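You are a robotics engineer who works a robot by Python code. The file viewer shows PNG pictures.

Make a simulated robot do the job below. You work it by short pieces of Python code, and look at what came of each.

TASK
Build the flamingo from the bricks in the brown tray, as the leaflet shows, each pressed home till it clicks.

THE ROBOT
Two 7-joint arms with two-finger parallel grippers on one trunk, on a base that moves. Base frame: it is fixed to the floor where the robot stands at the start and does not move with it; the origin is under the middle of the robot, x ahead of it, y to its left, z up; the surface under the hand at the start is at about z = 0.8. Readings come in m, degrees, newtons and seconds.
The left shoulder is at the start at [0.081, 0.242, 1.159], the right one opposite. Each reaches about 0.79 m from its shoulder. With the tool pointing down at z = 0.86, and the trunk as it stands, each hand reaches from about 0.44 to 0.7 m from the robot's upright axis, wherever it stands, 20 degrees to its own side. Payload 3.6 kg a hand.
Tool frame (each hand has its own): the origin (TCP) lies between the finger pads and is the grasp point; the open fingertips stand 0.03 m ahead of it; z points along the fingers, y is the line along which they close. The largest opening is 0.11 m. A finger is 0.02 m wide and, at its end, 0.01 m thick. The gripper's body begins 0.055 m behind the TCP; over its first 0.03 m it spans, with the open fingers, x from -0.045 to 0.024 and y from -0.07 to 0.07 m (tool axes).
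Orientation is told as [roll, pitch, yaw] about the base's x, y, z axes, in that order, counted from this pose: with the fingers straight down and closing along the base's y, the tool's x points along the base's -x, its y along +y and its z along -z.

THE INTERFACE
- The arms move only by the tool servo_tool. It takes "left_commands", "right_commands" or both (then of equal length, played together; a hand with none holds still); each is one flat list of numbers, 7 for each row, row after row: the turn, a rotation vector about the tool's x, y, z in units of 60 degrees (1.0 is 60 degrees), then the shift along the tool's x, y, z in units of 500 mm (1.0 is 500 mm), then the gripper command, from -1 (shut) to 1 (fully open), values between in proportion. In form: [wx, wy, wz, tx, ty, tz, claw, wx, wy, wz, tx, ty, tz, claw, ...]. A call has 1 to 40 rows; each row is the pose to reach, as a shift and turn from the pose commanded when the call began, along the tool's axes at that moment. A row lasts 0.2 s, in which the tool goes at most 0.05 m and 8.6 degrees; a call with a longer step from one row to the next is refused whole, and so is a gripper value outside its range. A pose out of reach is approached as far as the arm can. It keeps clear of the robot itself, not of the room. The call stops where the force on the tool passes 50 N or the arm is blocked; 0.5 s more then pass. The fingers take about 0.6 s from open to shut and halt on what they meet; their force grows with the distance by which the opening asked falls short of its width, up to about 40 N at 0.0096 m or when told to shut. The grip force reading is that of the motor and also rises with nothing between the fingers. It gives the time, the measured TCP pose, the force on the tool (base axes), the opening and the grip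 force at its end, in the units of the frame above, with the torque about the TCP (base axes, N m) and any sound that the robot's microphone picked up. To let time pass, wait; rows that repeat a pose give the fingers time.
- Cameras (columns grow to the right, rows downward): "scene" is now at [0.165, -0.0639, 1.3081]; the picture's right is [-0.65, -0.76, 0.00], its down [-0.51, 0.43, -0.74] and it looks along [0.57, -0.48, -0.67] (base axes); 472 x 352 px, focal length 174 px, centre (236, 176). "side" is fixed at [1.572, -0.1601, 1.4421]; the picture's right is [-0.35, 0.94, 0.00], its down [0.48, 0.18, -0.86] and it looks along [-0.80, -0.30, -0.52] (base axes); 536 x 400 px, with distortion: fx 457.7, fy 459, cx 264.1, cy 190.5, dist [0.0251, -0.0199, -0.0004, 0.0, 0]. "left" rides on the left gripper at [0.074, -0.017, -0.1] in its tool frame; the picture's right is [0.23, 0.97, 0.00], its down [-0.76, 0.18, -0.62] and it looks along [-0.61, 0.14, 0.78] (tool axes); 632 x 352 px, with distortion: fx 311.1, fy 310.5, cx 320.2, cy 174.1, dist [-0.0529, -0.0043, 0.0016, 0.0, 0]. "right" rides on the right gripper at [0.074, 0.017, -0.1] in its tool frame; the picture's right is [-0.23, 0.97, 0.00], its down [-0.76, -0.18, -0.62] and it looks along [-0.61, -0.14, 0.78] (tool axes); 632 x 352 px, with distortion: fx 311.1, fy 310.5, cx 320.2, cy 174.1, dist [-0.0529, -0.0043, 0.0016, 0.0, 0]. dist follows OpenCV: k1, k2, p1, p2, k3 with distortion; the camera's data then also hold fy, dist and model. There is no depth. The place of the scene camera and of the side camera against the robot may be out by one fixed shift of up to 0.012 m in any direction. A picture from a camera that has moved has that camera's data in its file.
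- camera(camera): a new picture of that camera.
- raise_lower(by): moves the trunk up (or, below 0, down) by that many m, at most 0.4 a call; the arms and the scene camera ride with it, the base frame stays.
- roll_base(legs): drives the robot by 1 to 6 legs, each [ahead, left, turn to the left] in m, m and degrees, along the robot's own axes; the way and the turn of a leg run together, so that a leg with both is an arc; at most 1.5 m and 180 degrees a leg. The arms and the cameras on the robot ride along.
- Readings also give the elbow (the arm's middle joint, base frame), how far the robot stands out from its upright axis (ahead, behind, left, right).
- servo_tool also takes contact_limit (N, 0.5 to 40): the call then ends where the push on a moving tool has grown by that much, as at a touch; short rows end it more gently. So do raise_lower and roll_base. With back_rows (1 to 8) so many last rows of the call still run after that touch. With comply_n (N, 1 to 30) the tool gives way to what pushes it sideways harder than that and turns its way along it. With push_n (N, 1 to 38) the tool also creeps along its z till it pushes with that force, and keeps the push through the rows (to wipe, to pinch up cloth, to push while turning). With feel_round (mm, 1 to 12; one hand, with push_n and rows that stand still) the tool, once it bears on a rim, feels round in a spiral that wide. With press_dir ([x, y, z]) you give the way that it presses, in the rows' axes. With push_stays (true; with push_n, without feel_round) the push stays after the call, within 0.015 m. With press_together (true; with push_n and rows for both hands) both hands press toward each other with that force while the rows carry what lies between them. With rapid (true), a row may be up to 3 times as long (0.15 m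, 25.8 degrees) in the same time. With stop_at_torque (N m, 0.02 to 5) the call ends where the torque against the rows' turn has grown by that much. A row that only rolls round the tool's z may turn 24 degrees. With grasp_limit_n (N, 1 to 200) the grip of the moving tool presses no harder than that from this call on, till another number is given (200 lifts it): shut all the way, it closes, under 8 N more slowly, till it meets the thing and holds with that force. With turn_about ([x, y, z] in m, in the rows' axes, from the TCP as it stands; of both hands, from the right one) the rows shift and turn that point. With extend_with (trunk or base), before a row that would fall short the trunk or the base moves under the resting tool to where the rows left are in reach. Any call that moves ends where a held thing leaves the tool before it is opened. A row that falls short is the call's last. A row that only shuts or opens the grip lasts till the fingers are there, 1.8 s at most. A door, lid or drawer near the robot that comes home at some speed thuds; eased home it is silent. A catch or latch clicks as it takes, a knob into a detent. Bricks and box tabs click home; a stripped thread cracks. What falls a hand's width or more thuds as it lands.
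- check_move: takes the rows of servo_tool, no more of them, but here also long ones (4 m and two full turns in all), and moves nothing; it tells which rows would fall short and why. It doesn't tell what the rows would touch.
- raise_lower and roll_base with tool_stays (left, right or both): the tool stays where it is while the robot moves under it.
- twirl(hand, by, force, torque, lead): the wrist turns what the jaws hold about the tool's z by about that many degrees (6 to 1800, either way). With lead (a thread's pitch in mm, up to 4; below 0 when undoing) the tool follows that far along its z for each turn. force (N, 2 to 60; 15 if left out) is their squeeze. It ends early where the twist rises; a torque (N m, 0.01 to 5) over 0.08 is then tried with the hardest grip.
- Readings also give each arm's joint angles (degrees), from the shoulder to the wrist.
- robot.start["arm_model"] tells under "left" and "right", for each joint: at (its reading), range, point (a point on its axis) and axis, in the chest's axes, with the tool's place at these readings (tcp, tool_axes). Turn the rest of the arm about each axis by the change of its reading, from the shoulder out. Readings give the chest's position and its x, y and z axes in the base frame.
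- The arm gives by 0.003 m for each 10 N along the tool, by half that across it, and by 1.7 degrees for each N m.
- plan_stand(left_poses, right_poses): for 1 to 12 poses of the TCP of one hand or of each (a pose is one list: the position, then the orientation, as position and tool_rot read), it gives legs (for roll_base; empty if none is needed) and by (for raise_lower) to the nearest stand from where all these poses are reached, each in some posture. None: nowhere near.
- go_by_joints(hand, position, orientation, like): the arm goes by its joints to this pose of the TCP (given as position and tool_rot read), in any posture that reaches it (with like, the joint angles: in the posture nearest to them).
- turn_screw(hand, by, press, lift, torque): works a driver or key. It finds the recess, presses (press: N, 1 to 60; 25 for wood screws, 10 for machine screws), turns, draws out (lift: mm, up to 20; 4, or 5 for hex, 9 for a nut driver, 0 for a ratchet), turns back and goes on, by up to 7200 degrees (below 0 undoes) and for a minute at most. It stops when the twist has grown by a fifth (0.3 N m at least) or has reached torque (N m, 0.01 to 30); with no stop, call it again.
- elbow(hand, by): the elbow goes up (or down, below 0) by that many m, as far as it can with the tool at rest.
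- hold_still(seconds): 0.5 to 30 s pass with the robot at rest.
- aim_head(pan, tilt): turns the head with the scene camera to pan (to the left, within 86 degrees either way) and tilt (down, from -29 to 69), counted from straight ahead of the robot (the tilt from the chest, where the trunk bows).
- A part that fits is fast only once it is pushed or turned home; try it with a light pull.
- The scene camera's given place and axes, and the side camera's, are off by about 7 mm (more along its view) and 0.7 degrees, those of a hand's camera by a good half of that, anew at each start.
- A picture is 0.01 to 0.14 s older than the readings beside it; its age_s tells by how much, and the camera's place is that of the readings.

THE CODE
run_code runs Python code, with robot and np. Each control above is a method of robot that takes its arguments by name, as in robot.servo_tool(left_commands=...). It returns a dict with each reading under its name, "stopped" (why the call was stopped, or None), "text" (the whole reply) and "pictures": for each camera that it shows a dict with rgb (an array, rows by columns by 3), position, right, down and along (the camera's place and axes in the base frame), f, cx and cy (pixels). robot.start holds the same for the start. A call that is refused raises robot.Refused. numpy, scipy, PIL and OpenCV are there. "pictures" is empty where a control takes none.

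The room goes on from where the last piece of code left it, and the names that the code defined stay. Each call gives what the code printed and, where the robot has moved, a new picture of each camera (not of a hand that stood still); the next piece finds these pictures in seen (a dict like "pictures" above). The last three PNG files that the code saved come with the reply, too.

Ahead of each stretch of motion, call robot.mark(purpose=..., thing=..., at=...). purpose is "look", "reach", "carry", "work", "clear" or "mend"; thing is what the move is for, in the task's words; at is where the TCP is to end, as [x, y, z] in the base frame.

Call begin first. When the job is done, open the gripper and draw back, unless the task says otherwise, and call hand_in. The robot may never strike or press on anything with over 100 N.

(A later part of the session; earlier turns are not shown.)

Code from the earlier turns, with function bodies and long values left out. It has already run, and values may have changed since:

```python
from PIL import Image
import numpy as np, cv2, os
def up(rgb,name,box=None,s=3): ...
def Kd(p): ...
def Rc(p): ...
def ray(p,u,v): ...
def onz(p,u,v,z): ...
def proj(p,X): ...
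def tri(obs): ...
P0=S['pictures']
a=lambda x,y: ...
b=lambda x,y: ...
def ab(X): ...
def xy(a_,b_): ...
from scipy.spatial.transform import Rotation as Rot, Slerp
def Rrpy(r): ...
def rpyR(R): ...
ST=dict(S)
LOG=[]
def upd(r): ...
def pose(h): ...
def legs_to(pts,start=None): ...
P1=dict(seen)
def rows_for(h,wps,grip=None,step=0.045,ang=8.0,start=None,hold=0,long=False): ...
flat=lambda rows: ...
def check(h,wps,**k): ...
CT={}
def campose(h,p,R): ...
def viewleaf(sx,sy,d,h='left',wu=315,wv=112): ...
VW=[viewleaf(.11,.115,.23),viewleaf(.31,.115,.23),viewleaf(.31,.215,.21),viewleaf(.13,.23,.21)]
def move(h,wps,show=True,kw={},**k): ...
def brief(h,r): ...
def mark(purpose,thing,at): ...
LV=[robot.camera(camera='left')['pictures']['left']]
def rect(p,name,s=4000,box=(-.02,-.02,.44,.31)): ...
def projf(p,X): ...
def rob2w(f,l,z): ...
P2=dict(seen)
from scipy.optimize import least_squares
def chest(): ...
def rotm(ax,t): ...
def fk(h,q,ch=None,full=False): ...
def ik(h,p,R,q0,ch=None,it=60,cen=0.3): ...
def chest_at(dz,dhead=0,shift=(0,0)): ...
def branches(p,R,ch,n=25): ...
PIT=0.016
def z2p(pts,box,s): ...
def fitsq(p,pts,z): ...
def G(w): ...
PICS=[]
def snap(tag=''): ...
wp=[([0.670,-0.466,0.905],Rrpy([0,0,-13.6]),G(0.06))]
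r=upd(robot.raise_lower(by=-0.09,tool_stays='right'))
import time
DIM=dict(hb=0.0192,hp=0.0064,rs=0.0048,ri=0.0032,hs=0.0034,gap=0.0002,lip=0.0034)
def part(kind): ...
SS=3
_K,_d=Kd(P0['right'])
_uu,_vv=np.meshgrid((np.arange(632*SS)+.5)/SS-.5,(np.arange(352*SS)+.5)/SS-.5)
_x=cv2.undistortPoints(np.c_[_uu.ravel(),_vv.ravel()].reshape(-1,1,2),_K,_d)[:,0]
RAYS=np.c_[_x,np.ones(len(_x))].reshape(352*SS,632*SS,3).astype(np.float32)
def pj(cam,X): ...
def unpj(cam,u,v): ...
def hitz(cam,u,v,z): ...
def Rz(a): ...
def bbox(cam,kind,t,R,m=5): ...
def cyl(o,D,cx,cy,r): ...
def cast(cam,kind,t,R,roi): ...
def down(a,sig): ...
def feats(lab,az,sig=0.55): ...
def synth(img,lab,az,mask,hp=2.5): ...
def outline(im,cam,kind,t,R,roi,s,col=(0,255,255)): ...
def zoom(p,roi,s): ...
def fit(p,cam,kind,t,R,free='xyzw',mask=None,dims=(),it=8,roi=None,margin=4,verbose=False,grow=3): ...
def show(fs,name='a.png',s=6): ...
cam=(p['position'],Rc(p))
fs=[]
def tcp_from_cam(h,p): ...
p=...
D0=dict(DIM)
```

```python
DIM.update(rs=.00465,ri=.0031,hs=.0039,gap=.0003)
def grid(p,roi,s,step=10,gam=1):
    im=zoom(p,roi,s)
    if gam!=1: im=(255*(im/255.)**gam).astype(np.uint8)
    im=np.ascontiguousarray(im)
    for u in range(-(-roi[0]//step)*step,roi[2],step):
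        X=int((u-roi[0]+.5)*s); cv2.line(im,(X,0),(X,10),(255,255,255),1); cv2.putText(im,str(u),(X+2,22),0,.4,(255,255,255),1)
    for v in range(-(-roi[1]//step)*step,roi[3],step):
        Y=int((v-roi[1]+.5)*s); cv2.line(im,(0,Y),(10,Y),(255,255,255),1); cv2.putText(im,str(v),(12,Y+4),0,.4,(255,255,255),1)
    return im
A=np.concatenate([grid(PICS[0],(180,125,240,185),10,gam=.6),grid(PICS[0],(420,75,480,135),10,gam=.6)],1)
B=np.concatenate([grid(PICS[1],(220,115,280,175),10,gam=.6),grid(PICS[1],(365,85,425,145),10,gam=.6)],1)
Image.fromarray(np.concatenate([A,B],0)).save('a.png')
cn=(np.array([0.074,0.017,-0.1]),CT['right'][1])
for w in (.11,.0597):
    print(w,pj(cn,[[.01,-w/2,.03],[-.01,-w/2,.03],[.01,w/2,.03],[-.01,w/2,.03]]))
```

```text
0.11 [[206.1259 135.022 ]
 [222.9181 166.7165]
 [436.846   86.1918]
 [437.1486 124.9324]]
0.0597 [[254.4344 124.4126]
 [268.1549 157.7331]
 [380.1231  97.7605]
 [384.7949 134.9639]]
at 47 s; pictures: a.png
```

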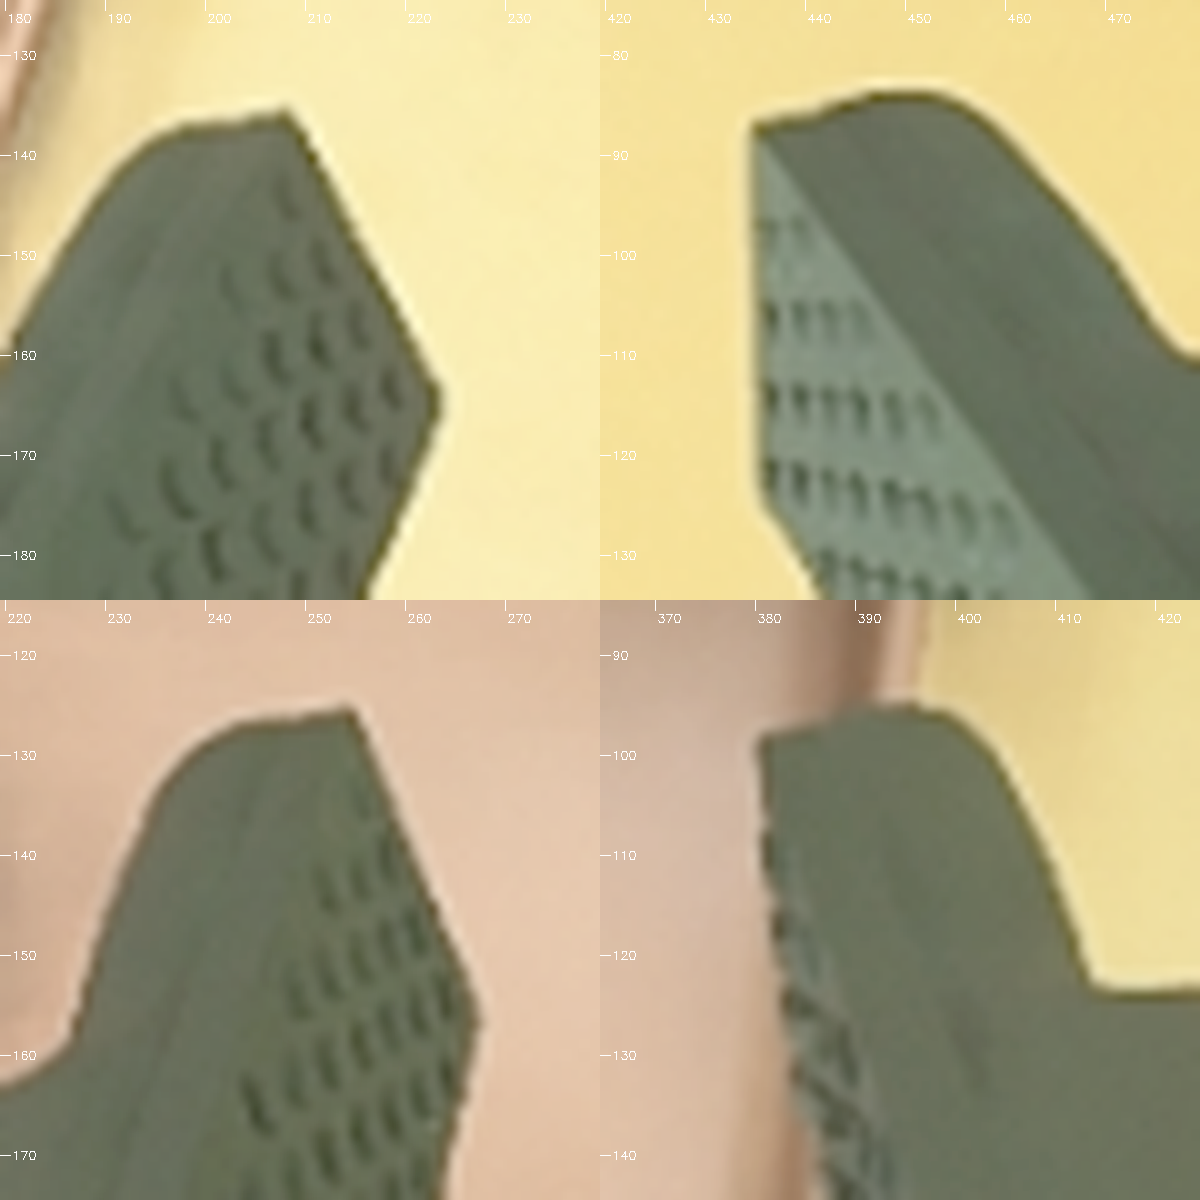

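```python
NOM=np.array([0.074,0.017,-0.1])
def tcpc(p):
    R=Rc(p)@CT['right'][1].T; return p['position']-R@NOM,R
def go(wps,kw={},show=True,**k):
    """rows from the camera-derived pose; returns the reply and keeps its hand picture"""
    st=tcpc(PICS[-1]); r=move('right',wps,kw=kw,show=show,start=st,**k)
    p=snap(); a,R=tcpc(p)
    if show: print('  pic',len(PICS)-1,'cam-tcp',a,rpyR(R).round(2),'err mm',((a-np.array(wps[-1][0]))*1000).round(1),'q',r['right_joint angles'])
    return r,p
r,p=go([([0.6715,-0.4711,0.866],Rrpy([0,0,-14.7]),G(0.046))],step=0.02,hold=1)
q=r['pictures']['right']; print(q['position'],p['position'])
cam=(p['position'],Rc(p))
fs2=[fit(p,cam,f['kind'],f['t'],f['R']) for f in fs[:2]]
for f in fs2: print(f['t'],f['yaw'],f['rms'])
show(fs2,s=5)
```

```text
t 48.0 stop None pos [0.6711, -0.471, 0.8674] rot [-0.1, 0.0, -14.4] F [0.1, 0.1, 0.1] T [-0.03, 0.02, 0.0] w 0.0459 gf 0.0
  >> right joints allow a turn about the tool's z of: [150.0, -260.0]
  pic 2 cam-tcp [ 0.6724 -0.4704  0.8662] [ -0.16  -0.02 -14.46] err mm [0.9 0.7 0.2] q [52.4, 125.3, -49.4, 93.5, 147.8, -89.7, 34.5]
Traceback (most recent call last):
  File "code21", line 12, in <module>
    q=r['pictures']['right']; print(q['position'],p['position'])
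      ~~~~~~~~~~~~~^^^^^^^^^
KeyError: 'right'
at 48 s; pictures: scene, right, side
```

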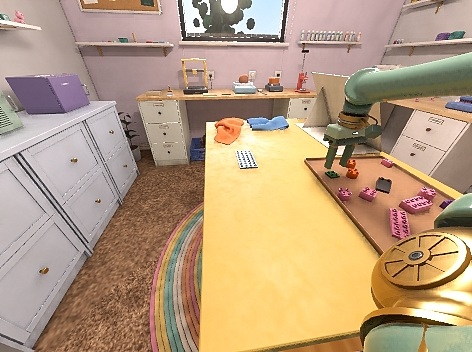

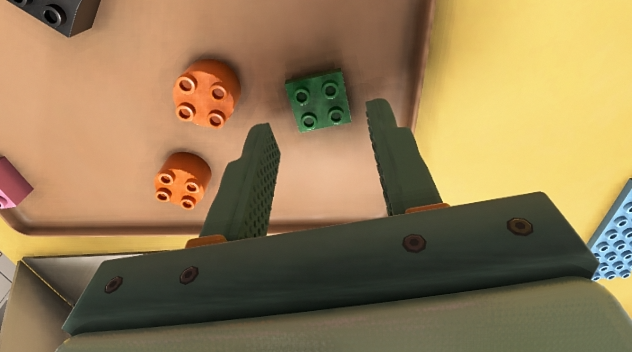

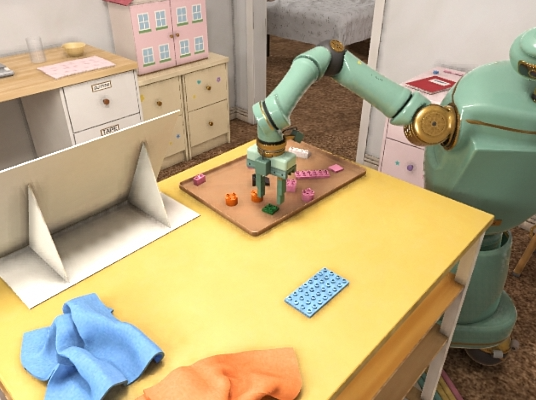

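```python
OBJ={'green':('green',fs[0]['t'],fs[0]['R']),'orA':('round',fs[1]['t'],fs[1]['R']),'orB':('round',fs[2]['t'],fs[2]['R'])}
FITS={}
def search(p,cam,kind,t,R,rng_=0.004,step=0.001,mask=None,yaws=(0,)):
    roi=bbox(cam,kind,t,R,int(rng_*2500)+6); img=p['rgb'][roi[1]:roi[3],roi[0]:roi[2]].astype(float); best=None
    m=np.ones(img.shape[:2],bool) if mask is None else mask[roi[1]:roi[3],roi[0]:roi[2]]
    for w in yaws:
      for dx in np.arange(-rng_,rng_+1e-9,step):
        for dy in np.arange(-rng_,rng_+1e-9,step):
            t2=t+[dx,dy,0]; lab,az,_=cast(cam,kind,t2,Rz(w)@R,roi); e=synth(img,lab,az,m,hp=4)[0].std()
            if best is None or e<best[0]: best=(e,t2,Rz(w)@R)
    return best[1],best[2]
out=[]
for i in (0,1,2):
    p=PICS[i]; cam=(p['position'],Rc(p))
    for n,(kind,t,R) in OBJ.items():
        if i!=1: t,R=search(p,cam,kind,t,R,0.004 if i==0 else 0.002)
        f=fit(p,cam,kind,t,R,it=12); FITS[i,n]=f
        top=f['t']+[0,0,part(kind)['H']]
        print(i,n,f['t'],round(f['yaw'],2),round(f['rms'],1),'at z=.799:',hitz(cam,*pj(cam,top)[0],0.799+part(kind)['H']))
show([FITS[2,n] for n in OBJ],s=4)
```

```text
0 green [ 0.6733 -0.4701  0.7991] -14.62 10.4 at z=.799: [ 0.6734 -0.4701  0.8054]
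0 orA [ 0.6384 -0.52    0.798 ] -44.23 10.0 at z=.799: [ 0.6379 -0.5192  0.8182]
0 orB [ 0.6772 -0.5731  0.7994] 37.17 9.2 at z=.799: [ 0.6774 -0.5735  0.8182]
1 green [ 0.6731 -0.4719  0.798 ] -14.54 7.8 at z=.799: [ 0.6727 -0.4717  0.8054]
1 orA [ 0.638  -0.5218  0.7968] -44.15 8.7 at z=.799: [ 0.6376 -0.5207  0.8182]
1 orB [ 0.6771 -0.5752  0.7984] 37.28 9.2 at z=.799: [ 0.6768 -0.5747  0.8182]
2 green [ 0.6735 -0.4722  0.7979] -14.61 7.0 at z=.799: [ 0.6731 -0.4719  0.8054]
2 orA [ 0.6381 -0.5216  0.798 ] -44.19 8.8 at z=.799: [ 0.6379 -0.521   0.8182]
2 orB [ 0.6777 -0.5761  0.7982] 37.23 8.9 at z=.799: [ 0.6773 -0.5753  0.8182]
at 48 s; pictures: a.png
```

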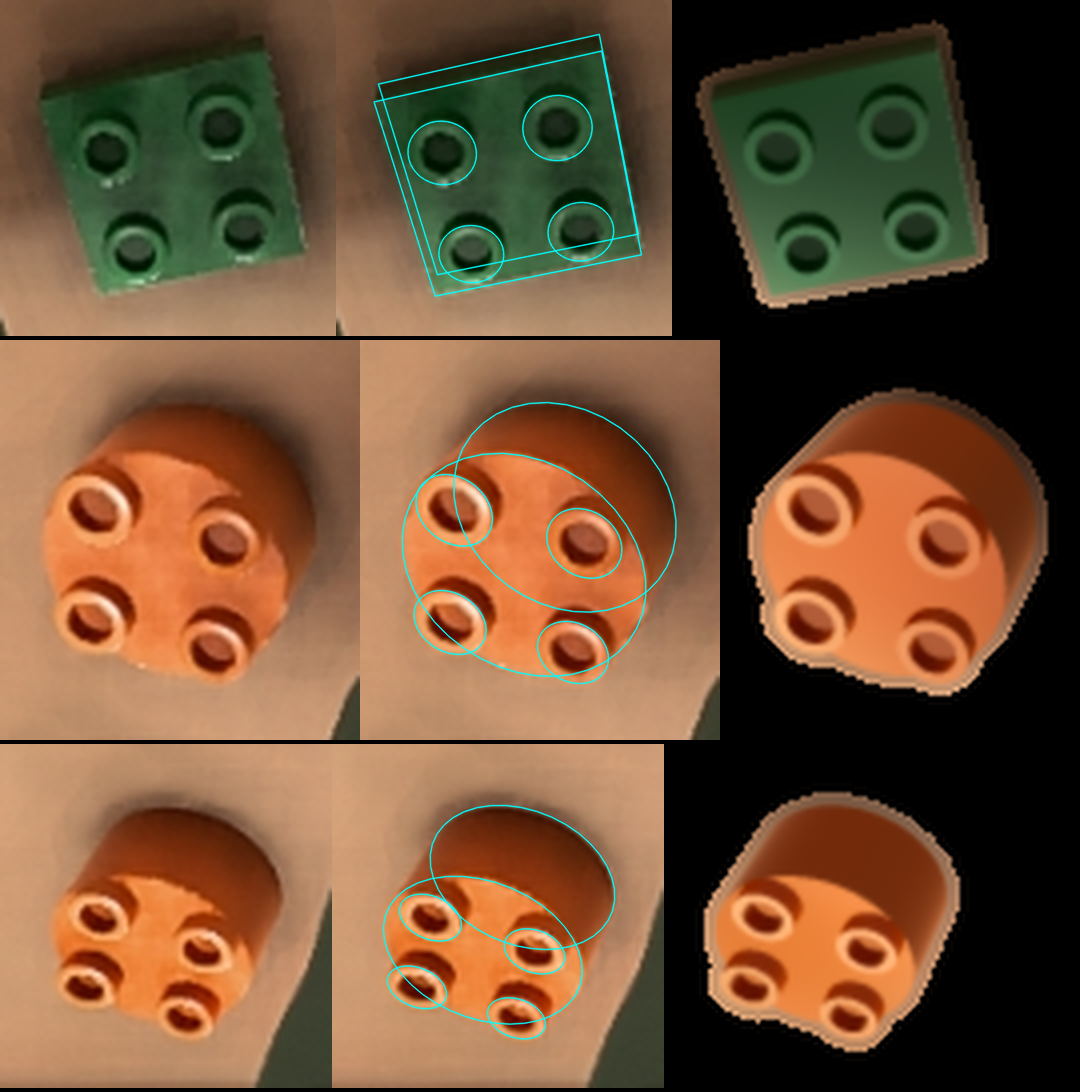

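```python
Rg=Rrpy([0,0,-14.6])
mark('reach','green plate',[0.6715,-0.4711,0.835])
r,p=go([([0.6712,-0.4713,0.8375],Rg,G(0.042),0.012),([0.6712,-0.4713,0.8255],Rg,G(0.042),0.0008)],kw=dict(contact_limit=2.5))
print(r['text'])
up(p['rgb'],'a.png',(220,60,420,200),6)
```

```text
t 51.3 stop stopped in row 11 (right hand): the force on the tool changed by as much as was asked; the commanded pose now lies on the row's line, as far along as the tool got pos [0.67, -0.4725, 0.8333] rot [-0.2, -0.2, -14.7] F [0.6, -1.1, 3.1] T [0.06, -0.06, -0.01] w 0.0418 gf 0.1
  >> right joints allow a turn about the tool's z of: [160.0, -260.0]
  >> stopped in row 11 (right hand): the force on the tool changed by as much as was asked; the commanded pose now lies on the row's line, as far along as the tool got
  pic 3 cam-tcp [ 0.6712 -0.4729  0.8333] [ -0.19  -0.25 -14.64] err mm [ 0.  -1.6  7.8] q [53.9, 123.0, -53.6, 95.2, 143.0, -84.3, 33.8]
t: 51.3
left_position: [0.4549, 0.3361, 0.863]
left_tool_rot: [-0.3, 1.0, 18.1]
left_ft_force: [0.4, -0.5, 0.8]
left_wrist_torque: [-0.03, -0.01, -0.01]
left_grip_width: 0.11
left_grip_force: 0.0
left_joint angles: [128.1, 53.5, -80.1, 142.1, -107.2, 119.4, -129.4]
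left_elbow: [0.3594, 0.5875, 1.009]
right_position: [0.67, -0.4725, 0.8333]
right_tool_rot: [-0.2, -0.2, -14.7]
right_ft_force: [0.6, -1.1, 3.1]
right_wrist_torque: [0.06, -0.06, -0.01]
right_grip_width: 0.0418
right_grip_force: 0.1
right_joint angles: [53.9, 123.0, -53.6, 95.2, 143.0, -84.3, 33.8]
right_elbow: [0.4108, -0.436, 1.0943]
right joints allow a turn about the tool's z of: [160.0, -260.0]
trunk travel left (down, up): [-0.076, 0.687]
robot x, y, heading: [0.1514, 0.0278, 17.5]
stands out: [0.445, 0.315, 0.557, 0.691]
chest position: [0.2821, 0.0823, 0.9658]
chest axes: [[0.8746, 0.2692, -0.4034], [-0.3005, 0.9537, -0.0152], [0.3806, 0.1345, 0.9149]]
head pan, tilt: [-48.0, 34.9]
stopped in row 11 (right hand): the force on the tool changed by as much as was asked; the commanded pose now lies on the row's line, as far along as the tool got
at 51 s; pictures: scene, right, side, a.png
```

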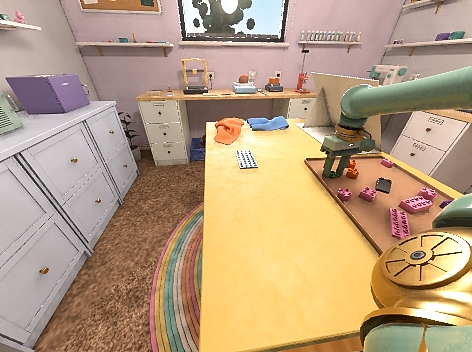

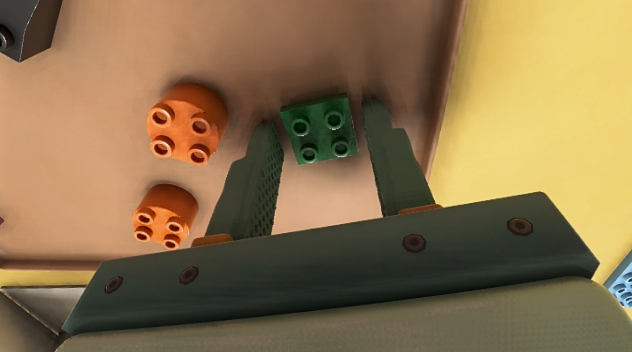

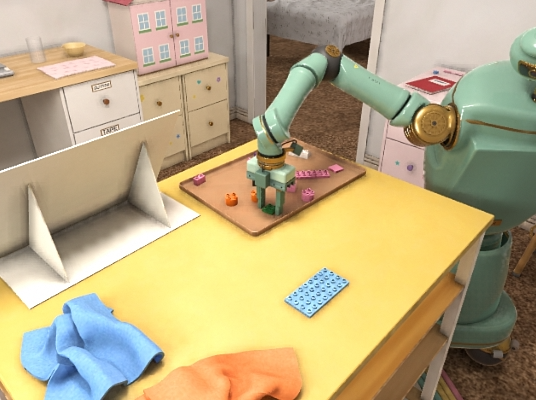

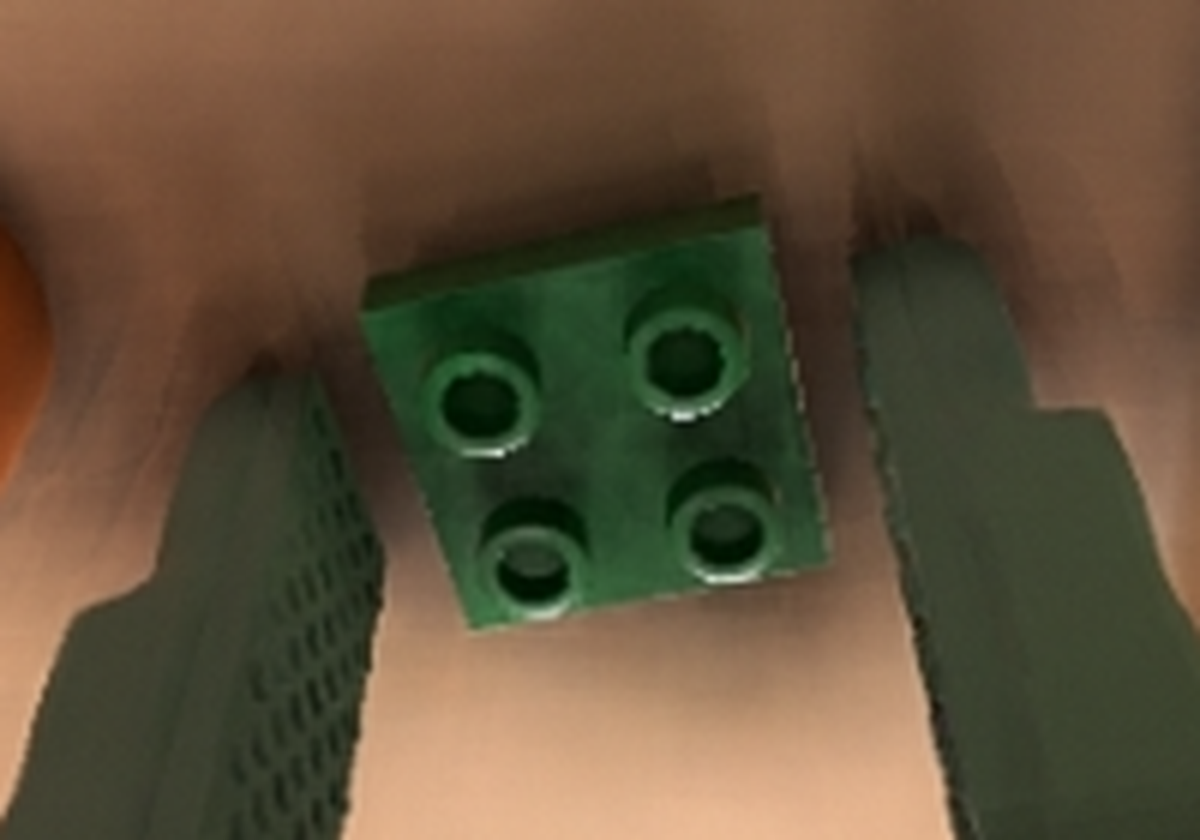

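```python
p=PICS[3]; cam=(p['position'],Rc(p))
for n,(kind,t,R) in OBJ.items():
    f0=FITS[2,n]; t,R=search(p,cam,kind,f0['t'],f0['R'],0.0014,0.0007)
    f=fit(p,cam,kind,t,R,it=12); FITS[3,n]=f; print(n,f['t'],f['yaw'],f['rms'])
ZF=0.8033
def vpts(kind):
    g=part(kind); return np.array([[sx*1.4,sy*1.4,g['H']+.002] for sx,sy in g['st']])
FC=[(.11,.01,-1,208.5,135.2),(.11,-.01,-1,223.9,164.7),(.11,.01,1,434.6,86.8),(.11,-.01,1,435.3,124.7),(.0597,.01,-1,254.9,125.1),(.0597,-.01,-1,267.8,156.5),(.0597,.01,1,380.2,98.2),
    (.0418,.01,-1,220+317/6-.5,60+368/6-.5),(.0418,-.01,-1,220+388/6-.5,60+560/6-.5),(.0418,.01,1,220+850/6-.5,60+262/6-.5)]
def camt(x): return NOM+x[:3]/1000, Rot.from_rotvec(x[3:6],degrees=True).as_matrix()@CT['right'][1]
def camw(p,x=None):
    ct=camt(CAL if x is None else x); a,R=tcpc(p); return a+R@ct[0],R@ct[1]
def resid(x,keys,names):
    r=[]; ob={n:x[8+3*i:11+3*i] for i,n in enumerate(names)}
    for (i,n) in keys:
        f=FITS[i,n]; P=vpts(f['kind']); o=ob[n]
        r+=list((pj(camw(PICS[i],x),P@Rz(o[2]).T+[o[0]/1000,o[1]/1000,ZF])-pj(f['cam'],P@f['R'].T+f['t'])).ravel()/0.4)
    ct=camt(x)
    for w,fx,s,u,v in FC: r+=list((pj(ct,[fx*(1+x[6]/10),s*(w/2+x[7]/1000),.03])[0]-[u,v])/0.6)
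    return np.r_[r,x[:3]/4,x[3:6]/0.4,x[6:8]/0.7]
names=list(OBJ); keys=list(FITS)
x0=np.r_[np.zeros(8),np.concatenate([[FITS[2,n]['t'][0]*1000,FITS[2,n]['t'][1]*1000,FITS[2,n]['yaw']] for n in names])]
s=least_squares(resid,x0,args=(keys,names)); CAL=s.x[:8]; print(s.x, np.sqrt(np.diag(np.linalg.inv(s.jac.T@s.jac)))[:8])
rr=s.fun
for j,k in enumerate(keys): print(k,(rr[8*j:8*j+8]*.4).reshape(4,2).mean(0).round(2),(rr[8*j:8*j+8]*.4).reshape(4,2).std(0).round(2))
print((rr[8*len(keys):-8]*.6).reshape(-1,2).round(1).T)
f=fit(p,camw(p),'green',np.array([s.x[8]/1000,s.x[9]/1000,ZF]),Rz(s.x[10]),free='xyw'); a,R=tcpc(p); print(f['t'],f['yaw'],R.T@(f['t']-a))
```

```text
green [ 0.673  -0.4738  0.7979] -14.4886087298048 9.27777
orA [ 0.6374 -0.5234  0.7977] -44.272167490631894 8.542736
orB [ 0.677  -0.5776  0.7982] 37.177496582095934 9.456043
[   0.3815    1.333    -3.0801    0.3915    0.3661   -0.0016   -0.387     0.4061  670.7784 -471.5254  -14.4269  636.051  -520.2734  -44.0823
  675.1418 -574.0363   37.3887] [0.2431 0.132  0.237  0.0308 0.0755 0.0591 0.109  0.1127]
(0, 'green') [-0.26 -0.36] [0.04 0.04]
(0, 'orA') [ 0.4  -0.03] [0.04 0.05]
(0, 'orB') [ 0.86 -0.5 ] [0.08 0.02]
(1, 'green') [-0.58  0.56] [0.2  0.21]
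(1, 'orA') [-0.59  0.55] [0.26 0.31]
(1, 'orB') [-0.51  0.55] [0.08 0.13]
(2, 'green') [-1.19 -0.1 ] [0.35 0.35]
(2, 'orA') [-1.29 -0.18] [0.27 0.33]
(2, 'orB') [-1.04 -0.22] [0.2  0.25]
(3, 'green') [ 1.6  -0.11] [0.52 0.51]
(3, 'orA') [ 1.33 -0.14] [0.48 0.55]
(3, 'orB') [0.98 0.14] [0.27 0.3 ]
[[-0.6 -0.4  0.6  0.4  0.1  0.1 -0.6  0.2  0.1 -0.9]
 [-0.5  0.1  0.6 -0.6 -0.5 -0.4  0.4  0.   0.1 -0.7]]
[ 0.6705 -0.4722  0.8033] -14.316695675015685 [0.0011 0.0005 0.03  ]
at 51 s; pictures: none, as the robot has not moved
```

```python
def rel(d,dyaw=0,g=None,kw={},step=0.02,hold=1,show=True):
    a,R=tcpc(PICS[-1]); return go([(a+np.array(d),Rz(dyaw)@R,g)],kw=kw,step=step,hold=hold,show=show)
a,R=tcpc(PICS[3])
r,p=rel(R@[0.001,0.0005,0]+[0,0,0.0043],g=G(0.038))
cam=(p['position'],Rc(p))
for n,(kind,t,R) in OBJ.items():
    f0=FITS[3,n]; t,R=search(p,cam,kind,f0['t'],f0['R'],0.0021,0.0007)
    f=fit(p,cam,kind,t,R,it=12); FITS[4,n]=f; print(n,f['t'],f['yaw'],f['rms'])
def camshift(i,j,names,rot=0.1):
    def rs(x):
        r=[]
        for n in names:
            f,g=FITS[i,n],FITS[j,n]; P=vpts(f['kind'])
            r+=list((pj((g['cam'][0]+x[:3]/1000,Rot.from_rotvec(x[3:],degrees=True).as_matrix()@g['cam'][1]),P@f['R'].T+f['t'])-pj(g['cam'],P@g['R'].T+g['t'])).ravel()/.15)
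        return np.r_[r,x[3:]/rot]
    x=least_squares(rs,np.zeros(6)).x
    return (PICS[j]['position']-PICS[i]['position'])*1000+x[:3],x
print(camshift(3,4,names))
```

```text
t 52.2 stop None pos [0.6694, -0.4717, 0.8369] rot [0.0, 0.3, -14.8] F [-0.6, -0.3, 0.0] T [-0.02, 0.01, 0.02] w 0.0381 gf 0.0
  >> right joints allow a turn about the tool's z of: [160.0, -260.0]
  pic 4 cam-tcp [ 0.671  -0.4734  0.8367] [ -0.04   0.2  -14.66] err mm [ 0.6 -1.2 -0.9] q [53.6, 123.3, -53.2, 95.1, 143.9, -85.1, 33.9]
green [ 0.6738 -0.4748  0.7986] -14.401960206390761 8.355174
orA [ 0.6385 -0.5246  0.7981] -44.25719506940162 8.223388
orB [ 0.6781 -0.5791  0.7984] 37.12980976313718 8.896454
(array([-0.5572,  0.2988,  3.5056]), array([-1.0572,  1.1988, -0.4944, -0.0159, -0.0162, -0.0041]))
at 52 s; pictures: scene, right, side
```

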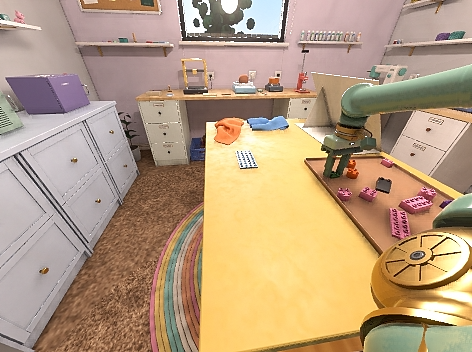

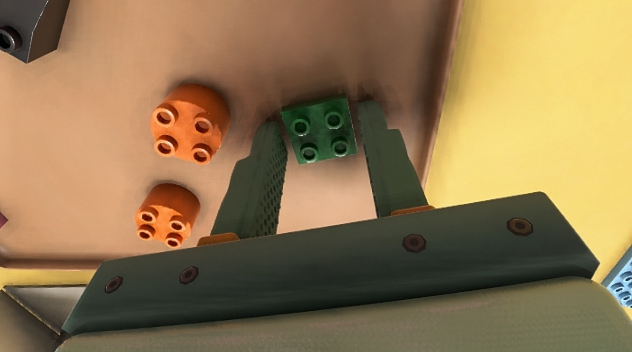

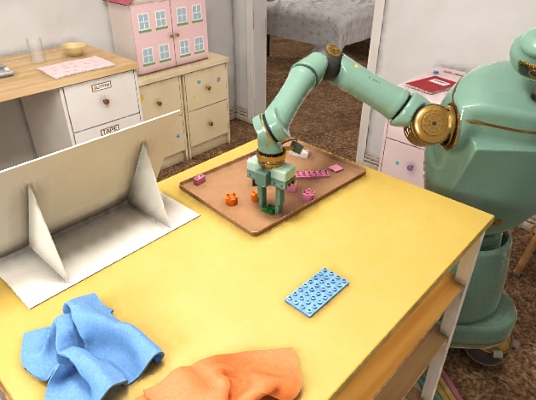

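```python
a,R=tcpc(PICS[-1])
r,p=go([(a+[0,0,0.0006],R,None),(a+[0,0,0.0006],R,-1.0)],kw=dict(grasp_limit_n=22),hold=1)
up(p['rgb'],'a.png',(220,60,420,200),6)
```

```text
t 53.3 stop None pos [0.6689, -0.472, 0.8373] rot [-0.1, 0.2, -14.8] F [-0.5, -0.1, 0.6] T [0.02, 0.02, -0.05] w 0.0311 gf 19.0
  >> left_mean force: [-0.58, 0.0, 0.08]
  >> right_mean force: [0.12, -0.39, 1.75]
  >> right joints allow a turn about the tool's z of: [160.0, -260.0]
  pic 5 cam-tcp [ 0.6694 -0.4731  0.8379] [ -0.23   0.07 -14.77] err mm [-1.6  0.3  0.6] q [53.7, 123.5, -53.4, 95.2, 143.9, -85.0, 33.9]
at 53 s; pictures: scene, right, side, a.png
```

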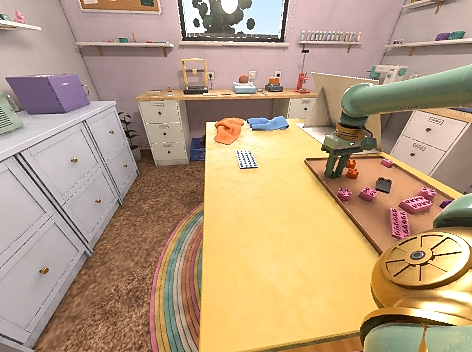

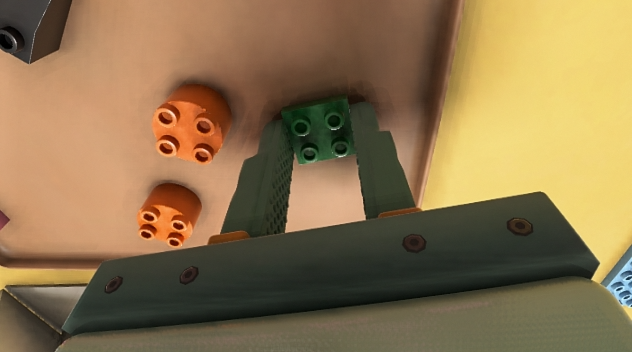

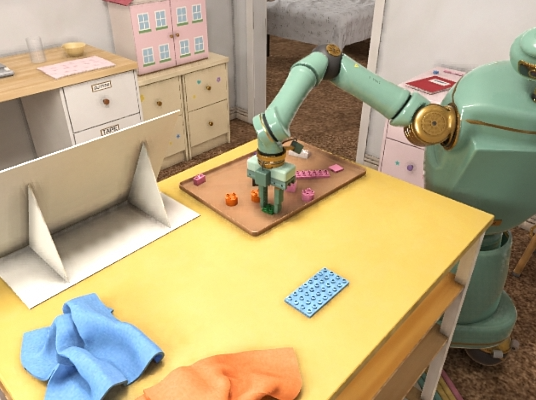

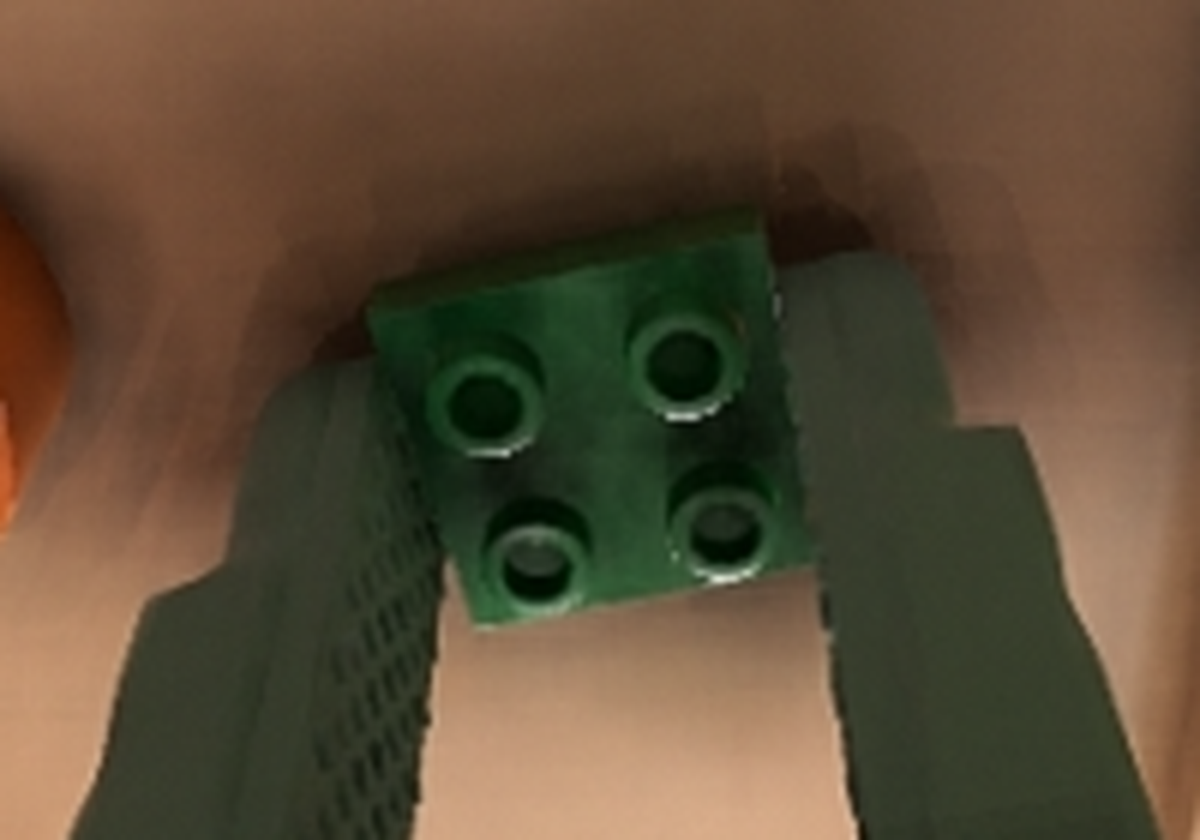

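```python
def calibrate(verbose=True):
    global CAL
    keys=list(FITS); names=sorted({k[1] for k in keys}); pics=sorted({k[0] for k in keys})
    def rs(x):
        r=[]; ob={n:x[8+4*i:12+4*i] for i,n in enumerate(names)}; k0=8+4*len(names)
        pe={i:x[k0+6*j:k0+6*j+6] for j,i in enumerate(pics)}; zf=x[-1]/1000
        for (i,n) in keys:
            f=FITS[i,n]; P=vpts(f['kind']); o=ob[n]; c=camw(PICS[i],x)
            c=(c[0]+pe[i][:3]/1000,Rot.from_rotvec(pe[i][3:],degrees=True).as_matrix()@c[1])
            r+=list((pj(c,P@Rz(o[3]).T+o[:3]/1000)-pj(f['cam'],P@f['R'].T+f['t'])).ravel()/0.25)
        for n in names:
            if not n.startswith('M'): r.append((ob[n][2]-x[-1])/0.1)
        r.append((tcpc(PICS[3])[0][2]*1000+pe[3][2]-30-x[-1])/0.4)
        for i in pics: r+=list(pe[i]/[.9,.9,.9,.1,.1,.1])
        ct=camt(x)
        for w,fx,s,u,v in FC: r+=list((pj(ct,[fx*(1+x[6]/10),s*(w/2+x[7]/1000),.03])[0]-[u,v])/1.0)
        return np.r_[r,x[:3]/4,x[3:6]/0.4,x[6:8]/0.7]
    x0=[np.zeros(8)]
    for n in names:
        f=[FITS[k] for k in keys if k[1]==n][-1]; x0.append([f['t'][0]*1000,f['t'][1]*1000,f['t'][2]*1000,f['yaw']])
    x0=np.concatenate(x0+[np.zeros(6*len(pics)),[803]])
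    s=least_squares(rs,x0); CAL=s.x[:8]
    if verbose:
        print('CAL',CAL.round(2),'sd',np.sqrt(np.diag(np.linalg.inv(s.jac.T@s.jac)))[:8].round(2),'floor',s.x[-1].round(2),'rms',np.sqrt(np.mean(s.fun**2)).round(2))
        for i,n in enumerate(names): print(n,s.x[8+4*i:12+4*i].round(2))
        print({i:s.x[8+4*len(names)+6*j:][:3].round(1).tolist() for j,i in enumerate(pics)})
    return s
s=calibrate()
p=PICS[1]; cam=camw(p)
for u,v in z2p([(1477,402),(1500,427),(1543,425),(1480,462),(1460,497),(1440,529)],(0,0),2.5): X=hitz(cam,u,v,0.810); print(X,ab(X))
```

```text
CAL [ 2.42  0.8  -5.03  0.09  0.07 -0.   -0.19  1.  ] sd [0.45 0.42 0.5  0.12 0.14 0.18 0.18 0.2 ] floor 803.0 rms 0.34
green [ 671.04 -471.89  803.01  -14.48]
orA [ 635.63 -521.41  802.96  -44.2 ]
orB [ 675.3  -575.96  803.02   37.23]
{0: [-0.1, -0.4, -0.0], 1: [0.1, -0.8, 0.7], 2: [-0.1, -1.0, 0.0], 3: [0.5, 0.5, -0.1], 4: [-0.5, 1.7, -0.6]}
[ 0.8251 -0.297   0.81  ] [0.445 0.189]
[ 0.8406 -0.2888  0.81  ] [0.456 0.176]
[ 0.8469 -0.2742  0.81  ] [0.457 0.16 ]
[ 0.8548 -0.2947  0.81  ] [0.472 0.176]
[ 0.8701 -0.3009  0.81  ] [0.488 0.176]
[ 0.8849 -0.3075  0.81  ] [0.504 0.176]
at 53 s; pictures: none, as the robot has not moved
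```

```python
MOD=dict(t=np.array([*xy(.512,.152),0.800]),yaw=157.1)
def mpos(X,Y,Z): return MOD['t']+Rz(MOD['yaw'])@np.array([X,Y,Z])
tg=mpos(.048,-.016,.0064); a,R=tcpc(PICS[-1]); Rp=Rrpy([0,0,MOD['yaw']-180])
hov=tg+[0,0,.0338+.022]
wps=[(a+[0,0,.02],R,None,.012),(a+(hov-a)*.15+[0,0,.04],R,None,.03),(a+(hov-a)*.85+[0,0,.025],Rp,None,.04),(hov,Rp,None,.02)]
print(hov,check('right',wps))
mark('carry','green plate',tg+[0,0,.0338])
r,p=go(wps,hold=1)
up(p['rgb'],'a.png',(200,30,440,240),5)
```

```text
[ 0.863  -0.2545  0.8622] every row is in reach
t 56.5 stop None pos [0.8626, -0.2539, 0.8618] rot [0.5, 0.0, -23.0] F [-0.1, 0.1, -0.3] T [0.0, -0.03, -0.01] w 0.0311 gf 19.5
  >> right joints allow a turn about the tool's z of: [110.0, -270.0]
  pic 6 cam-tcp [ 0.8623 -0.2553  0.8621] [  0.36  -0.16 -22.93] err mm [-0.7 -0.8 -0.1] q [-15.9, 128.6, 21.0, 75.6, 153.1, -89.9, 68.0]
at 56 s; pictures: scene, right, side, a.png
```

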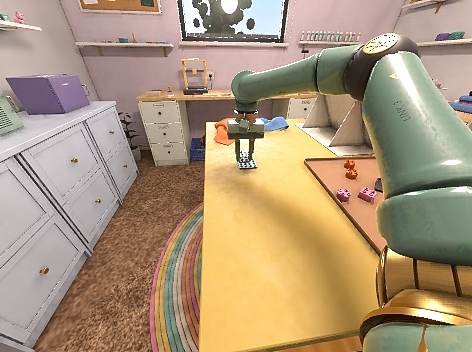

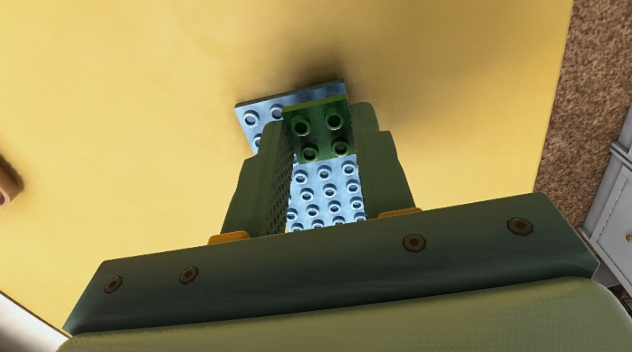

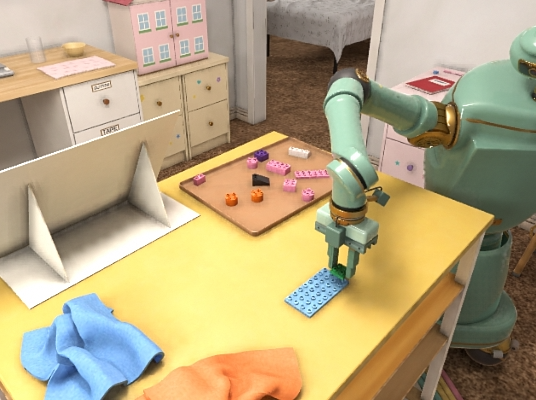

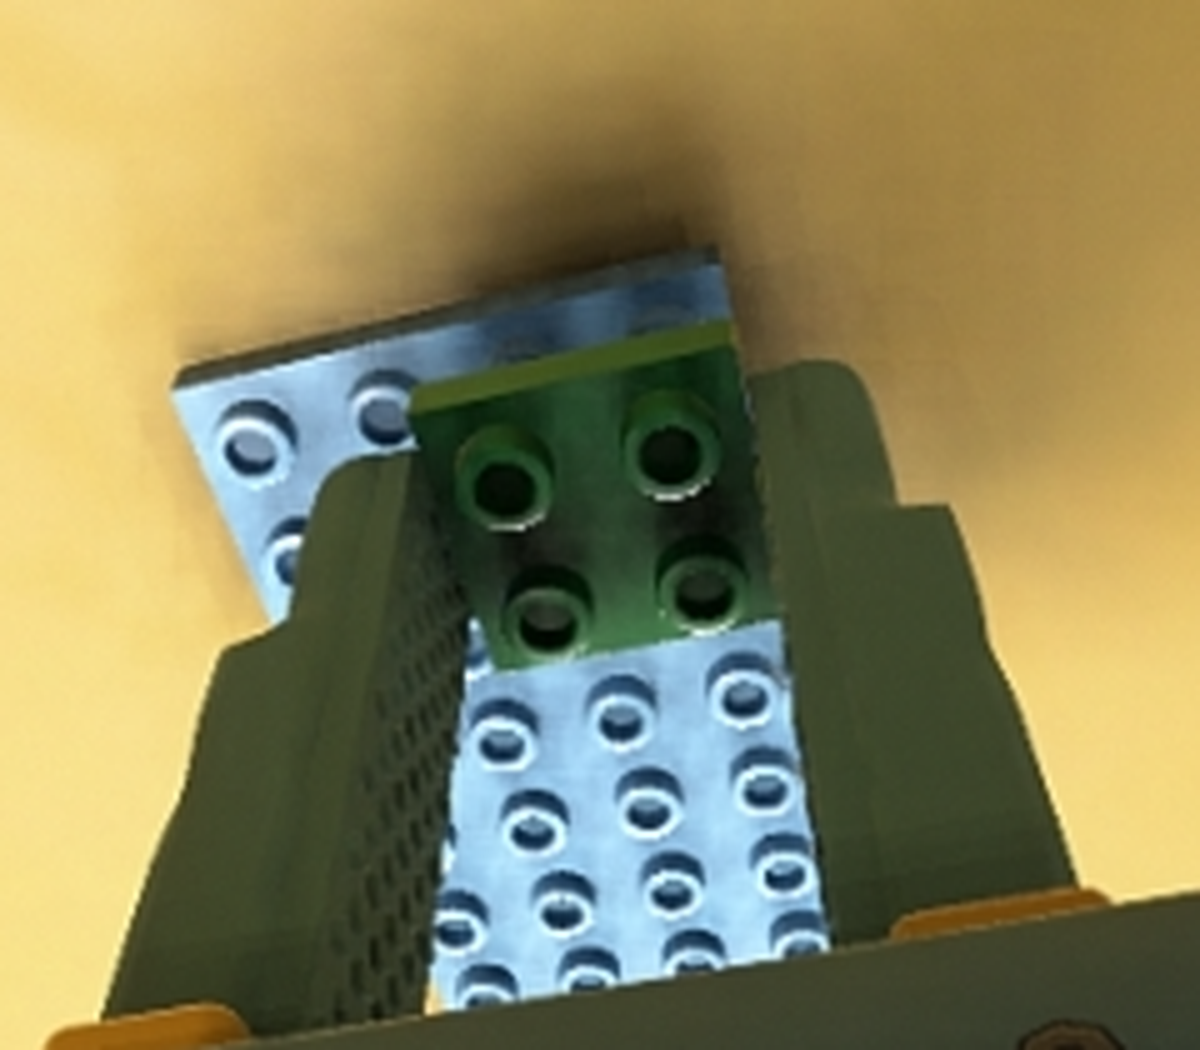

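```python
def hull(m,uv,val=0):
    cv2.fillConvexPoly(m,cv2.convexHull(np.round(uv*16).astype(np.int32)),val,cv2.LINE_8,4)
def fmask(p,er=2,ztop=0.03):
    m=np.ones((352,632),np.uint8); ct=camt(CAL); w=p['w']/2+0.0007
    for s in(-1,1):
        for (z0,z1,th) in((ztop,0.0,.0115),(0.011,-0.05,.0175)):
            hull(m,pj(ct,[[x,s*(w+y),z] for x in(-.0103,.0103) for y in(0,th) for z in(z0,z1)]))
    cv2.fillPoly(m,[np.array([[0,352],[55,340],[62,325],[101,260],[540,190],[548,193],[602,262],[632,300],[632,352]])],0)
    return cv2.erode(m,np.ones((2*er+1,2*er+1),np.uint8))>0 if er else m>0
def omask(cam,kind,t,R,er=2):
    roi=bbox(cam,kind,t,R,6); m=np.ones((352,632),np.uint8)
    if roi[2]>roi[0] and roi[3]>roi[1]:
        lab=cast(cam,kind,t,R,roi)[0]; m[roi[1]:roi[3],roi[0]:roi[2]]=down(lab>0,.3)<.2
    return cv2.erode(m,np.ones((2*er+1,2*er+1),np.uint8))>0
Rup=np.diag([-1.,1,-1])   # a brick upright in the tool frame, its X along the hand's forward
def tilt(R): return Rot.from_matrix(R@Rup.T).as_rotvec(degrees=True)
p=PICS[-1]; ct=camt(CAL); fm=fmask(p,1)
fh=fit(p,ct,'green',[0,0,.0338],Rup,mask=fm,free='xyzw',grow=2,it=12); print('held',fh['t'],tilt(fh['R']),fh['rms'])
fh2=fit(p,ct,'green',fh['t'],fh['R'],mask=fm,free='xyzabw',grow=2,it=12); print('held',fh2['t'],tilt(fh2['R']),fh2['rms'])
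f5=fit(PICS[5],ct,'green',fh['t'],fh['R'],mask=fm,free='xyzw',grow=2,it=12); print('held at pick',f5['t'],tilt(f5['R']),f5['rms'])
mk=fm&omask(ct,'green',fh['t'],fh['R'],1); cam=camw(p)
t,R=search(p,cam,'base',MOD['t'],Rz(MOD['yaw']),0.002,0.001,mask=mk)
fb=fit(p,cam,'base',t,R,mask=mk,it=12); print('base',fb['t'],fb['yaw'],fb['rms'])
show([fh,fb],s=4)
```

```text
held [-0.0018 -0.0003  0.0348] [ 0.      0.     -0.0226] 11.411866
held [-0.0011 -0.0001  0.0338] [-0.2684  1.1767 -0.016 ] 11.122193
held at pick [-0.0014 -0.0001  0.0338] [ 0.      0.     -0.1464] 9.127584
base [ 0.9052 -0.2907  0.8002] 157.25449517076126 13.430448
at 56 s; pictures: a.png
```

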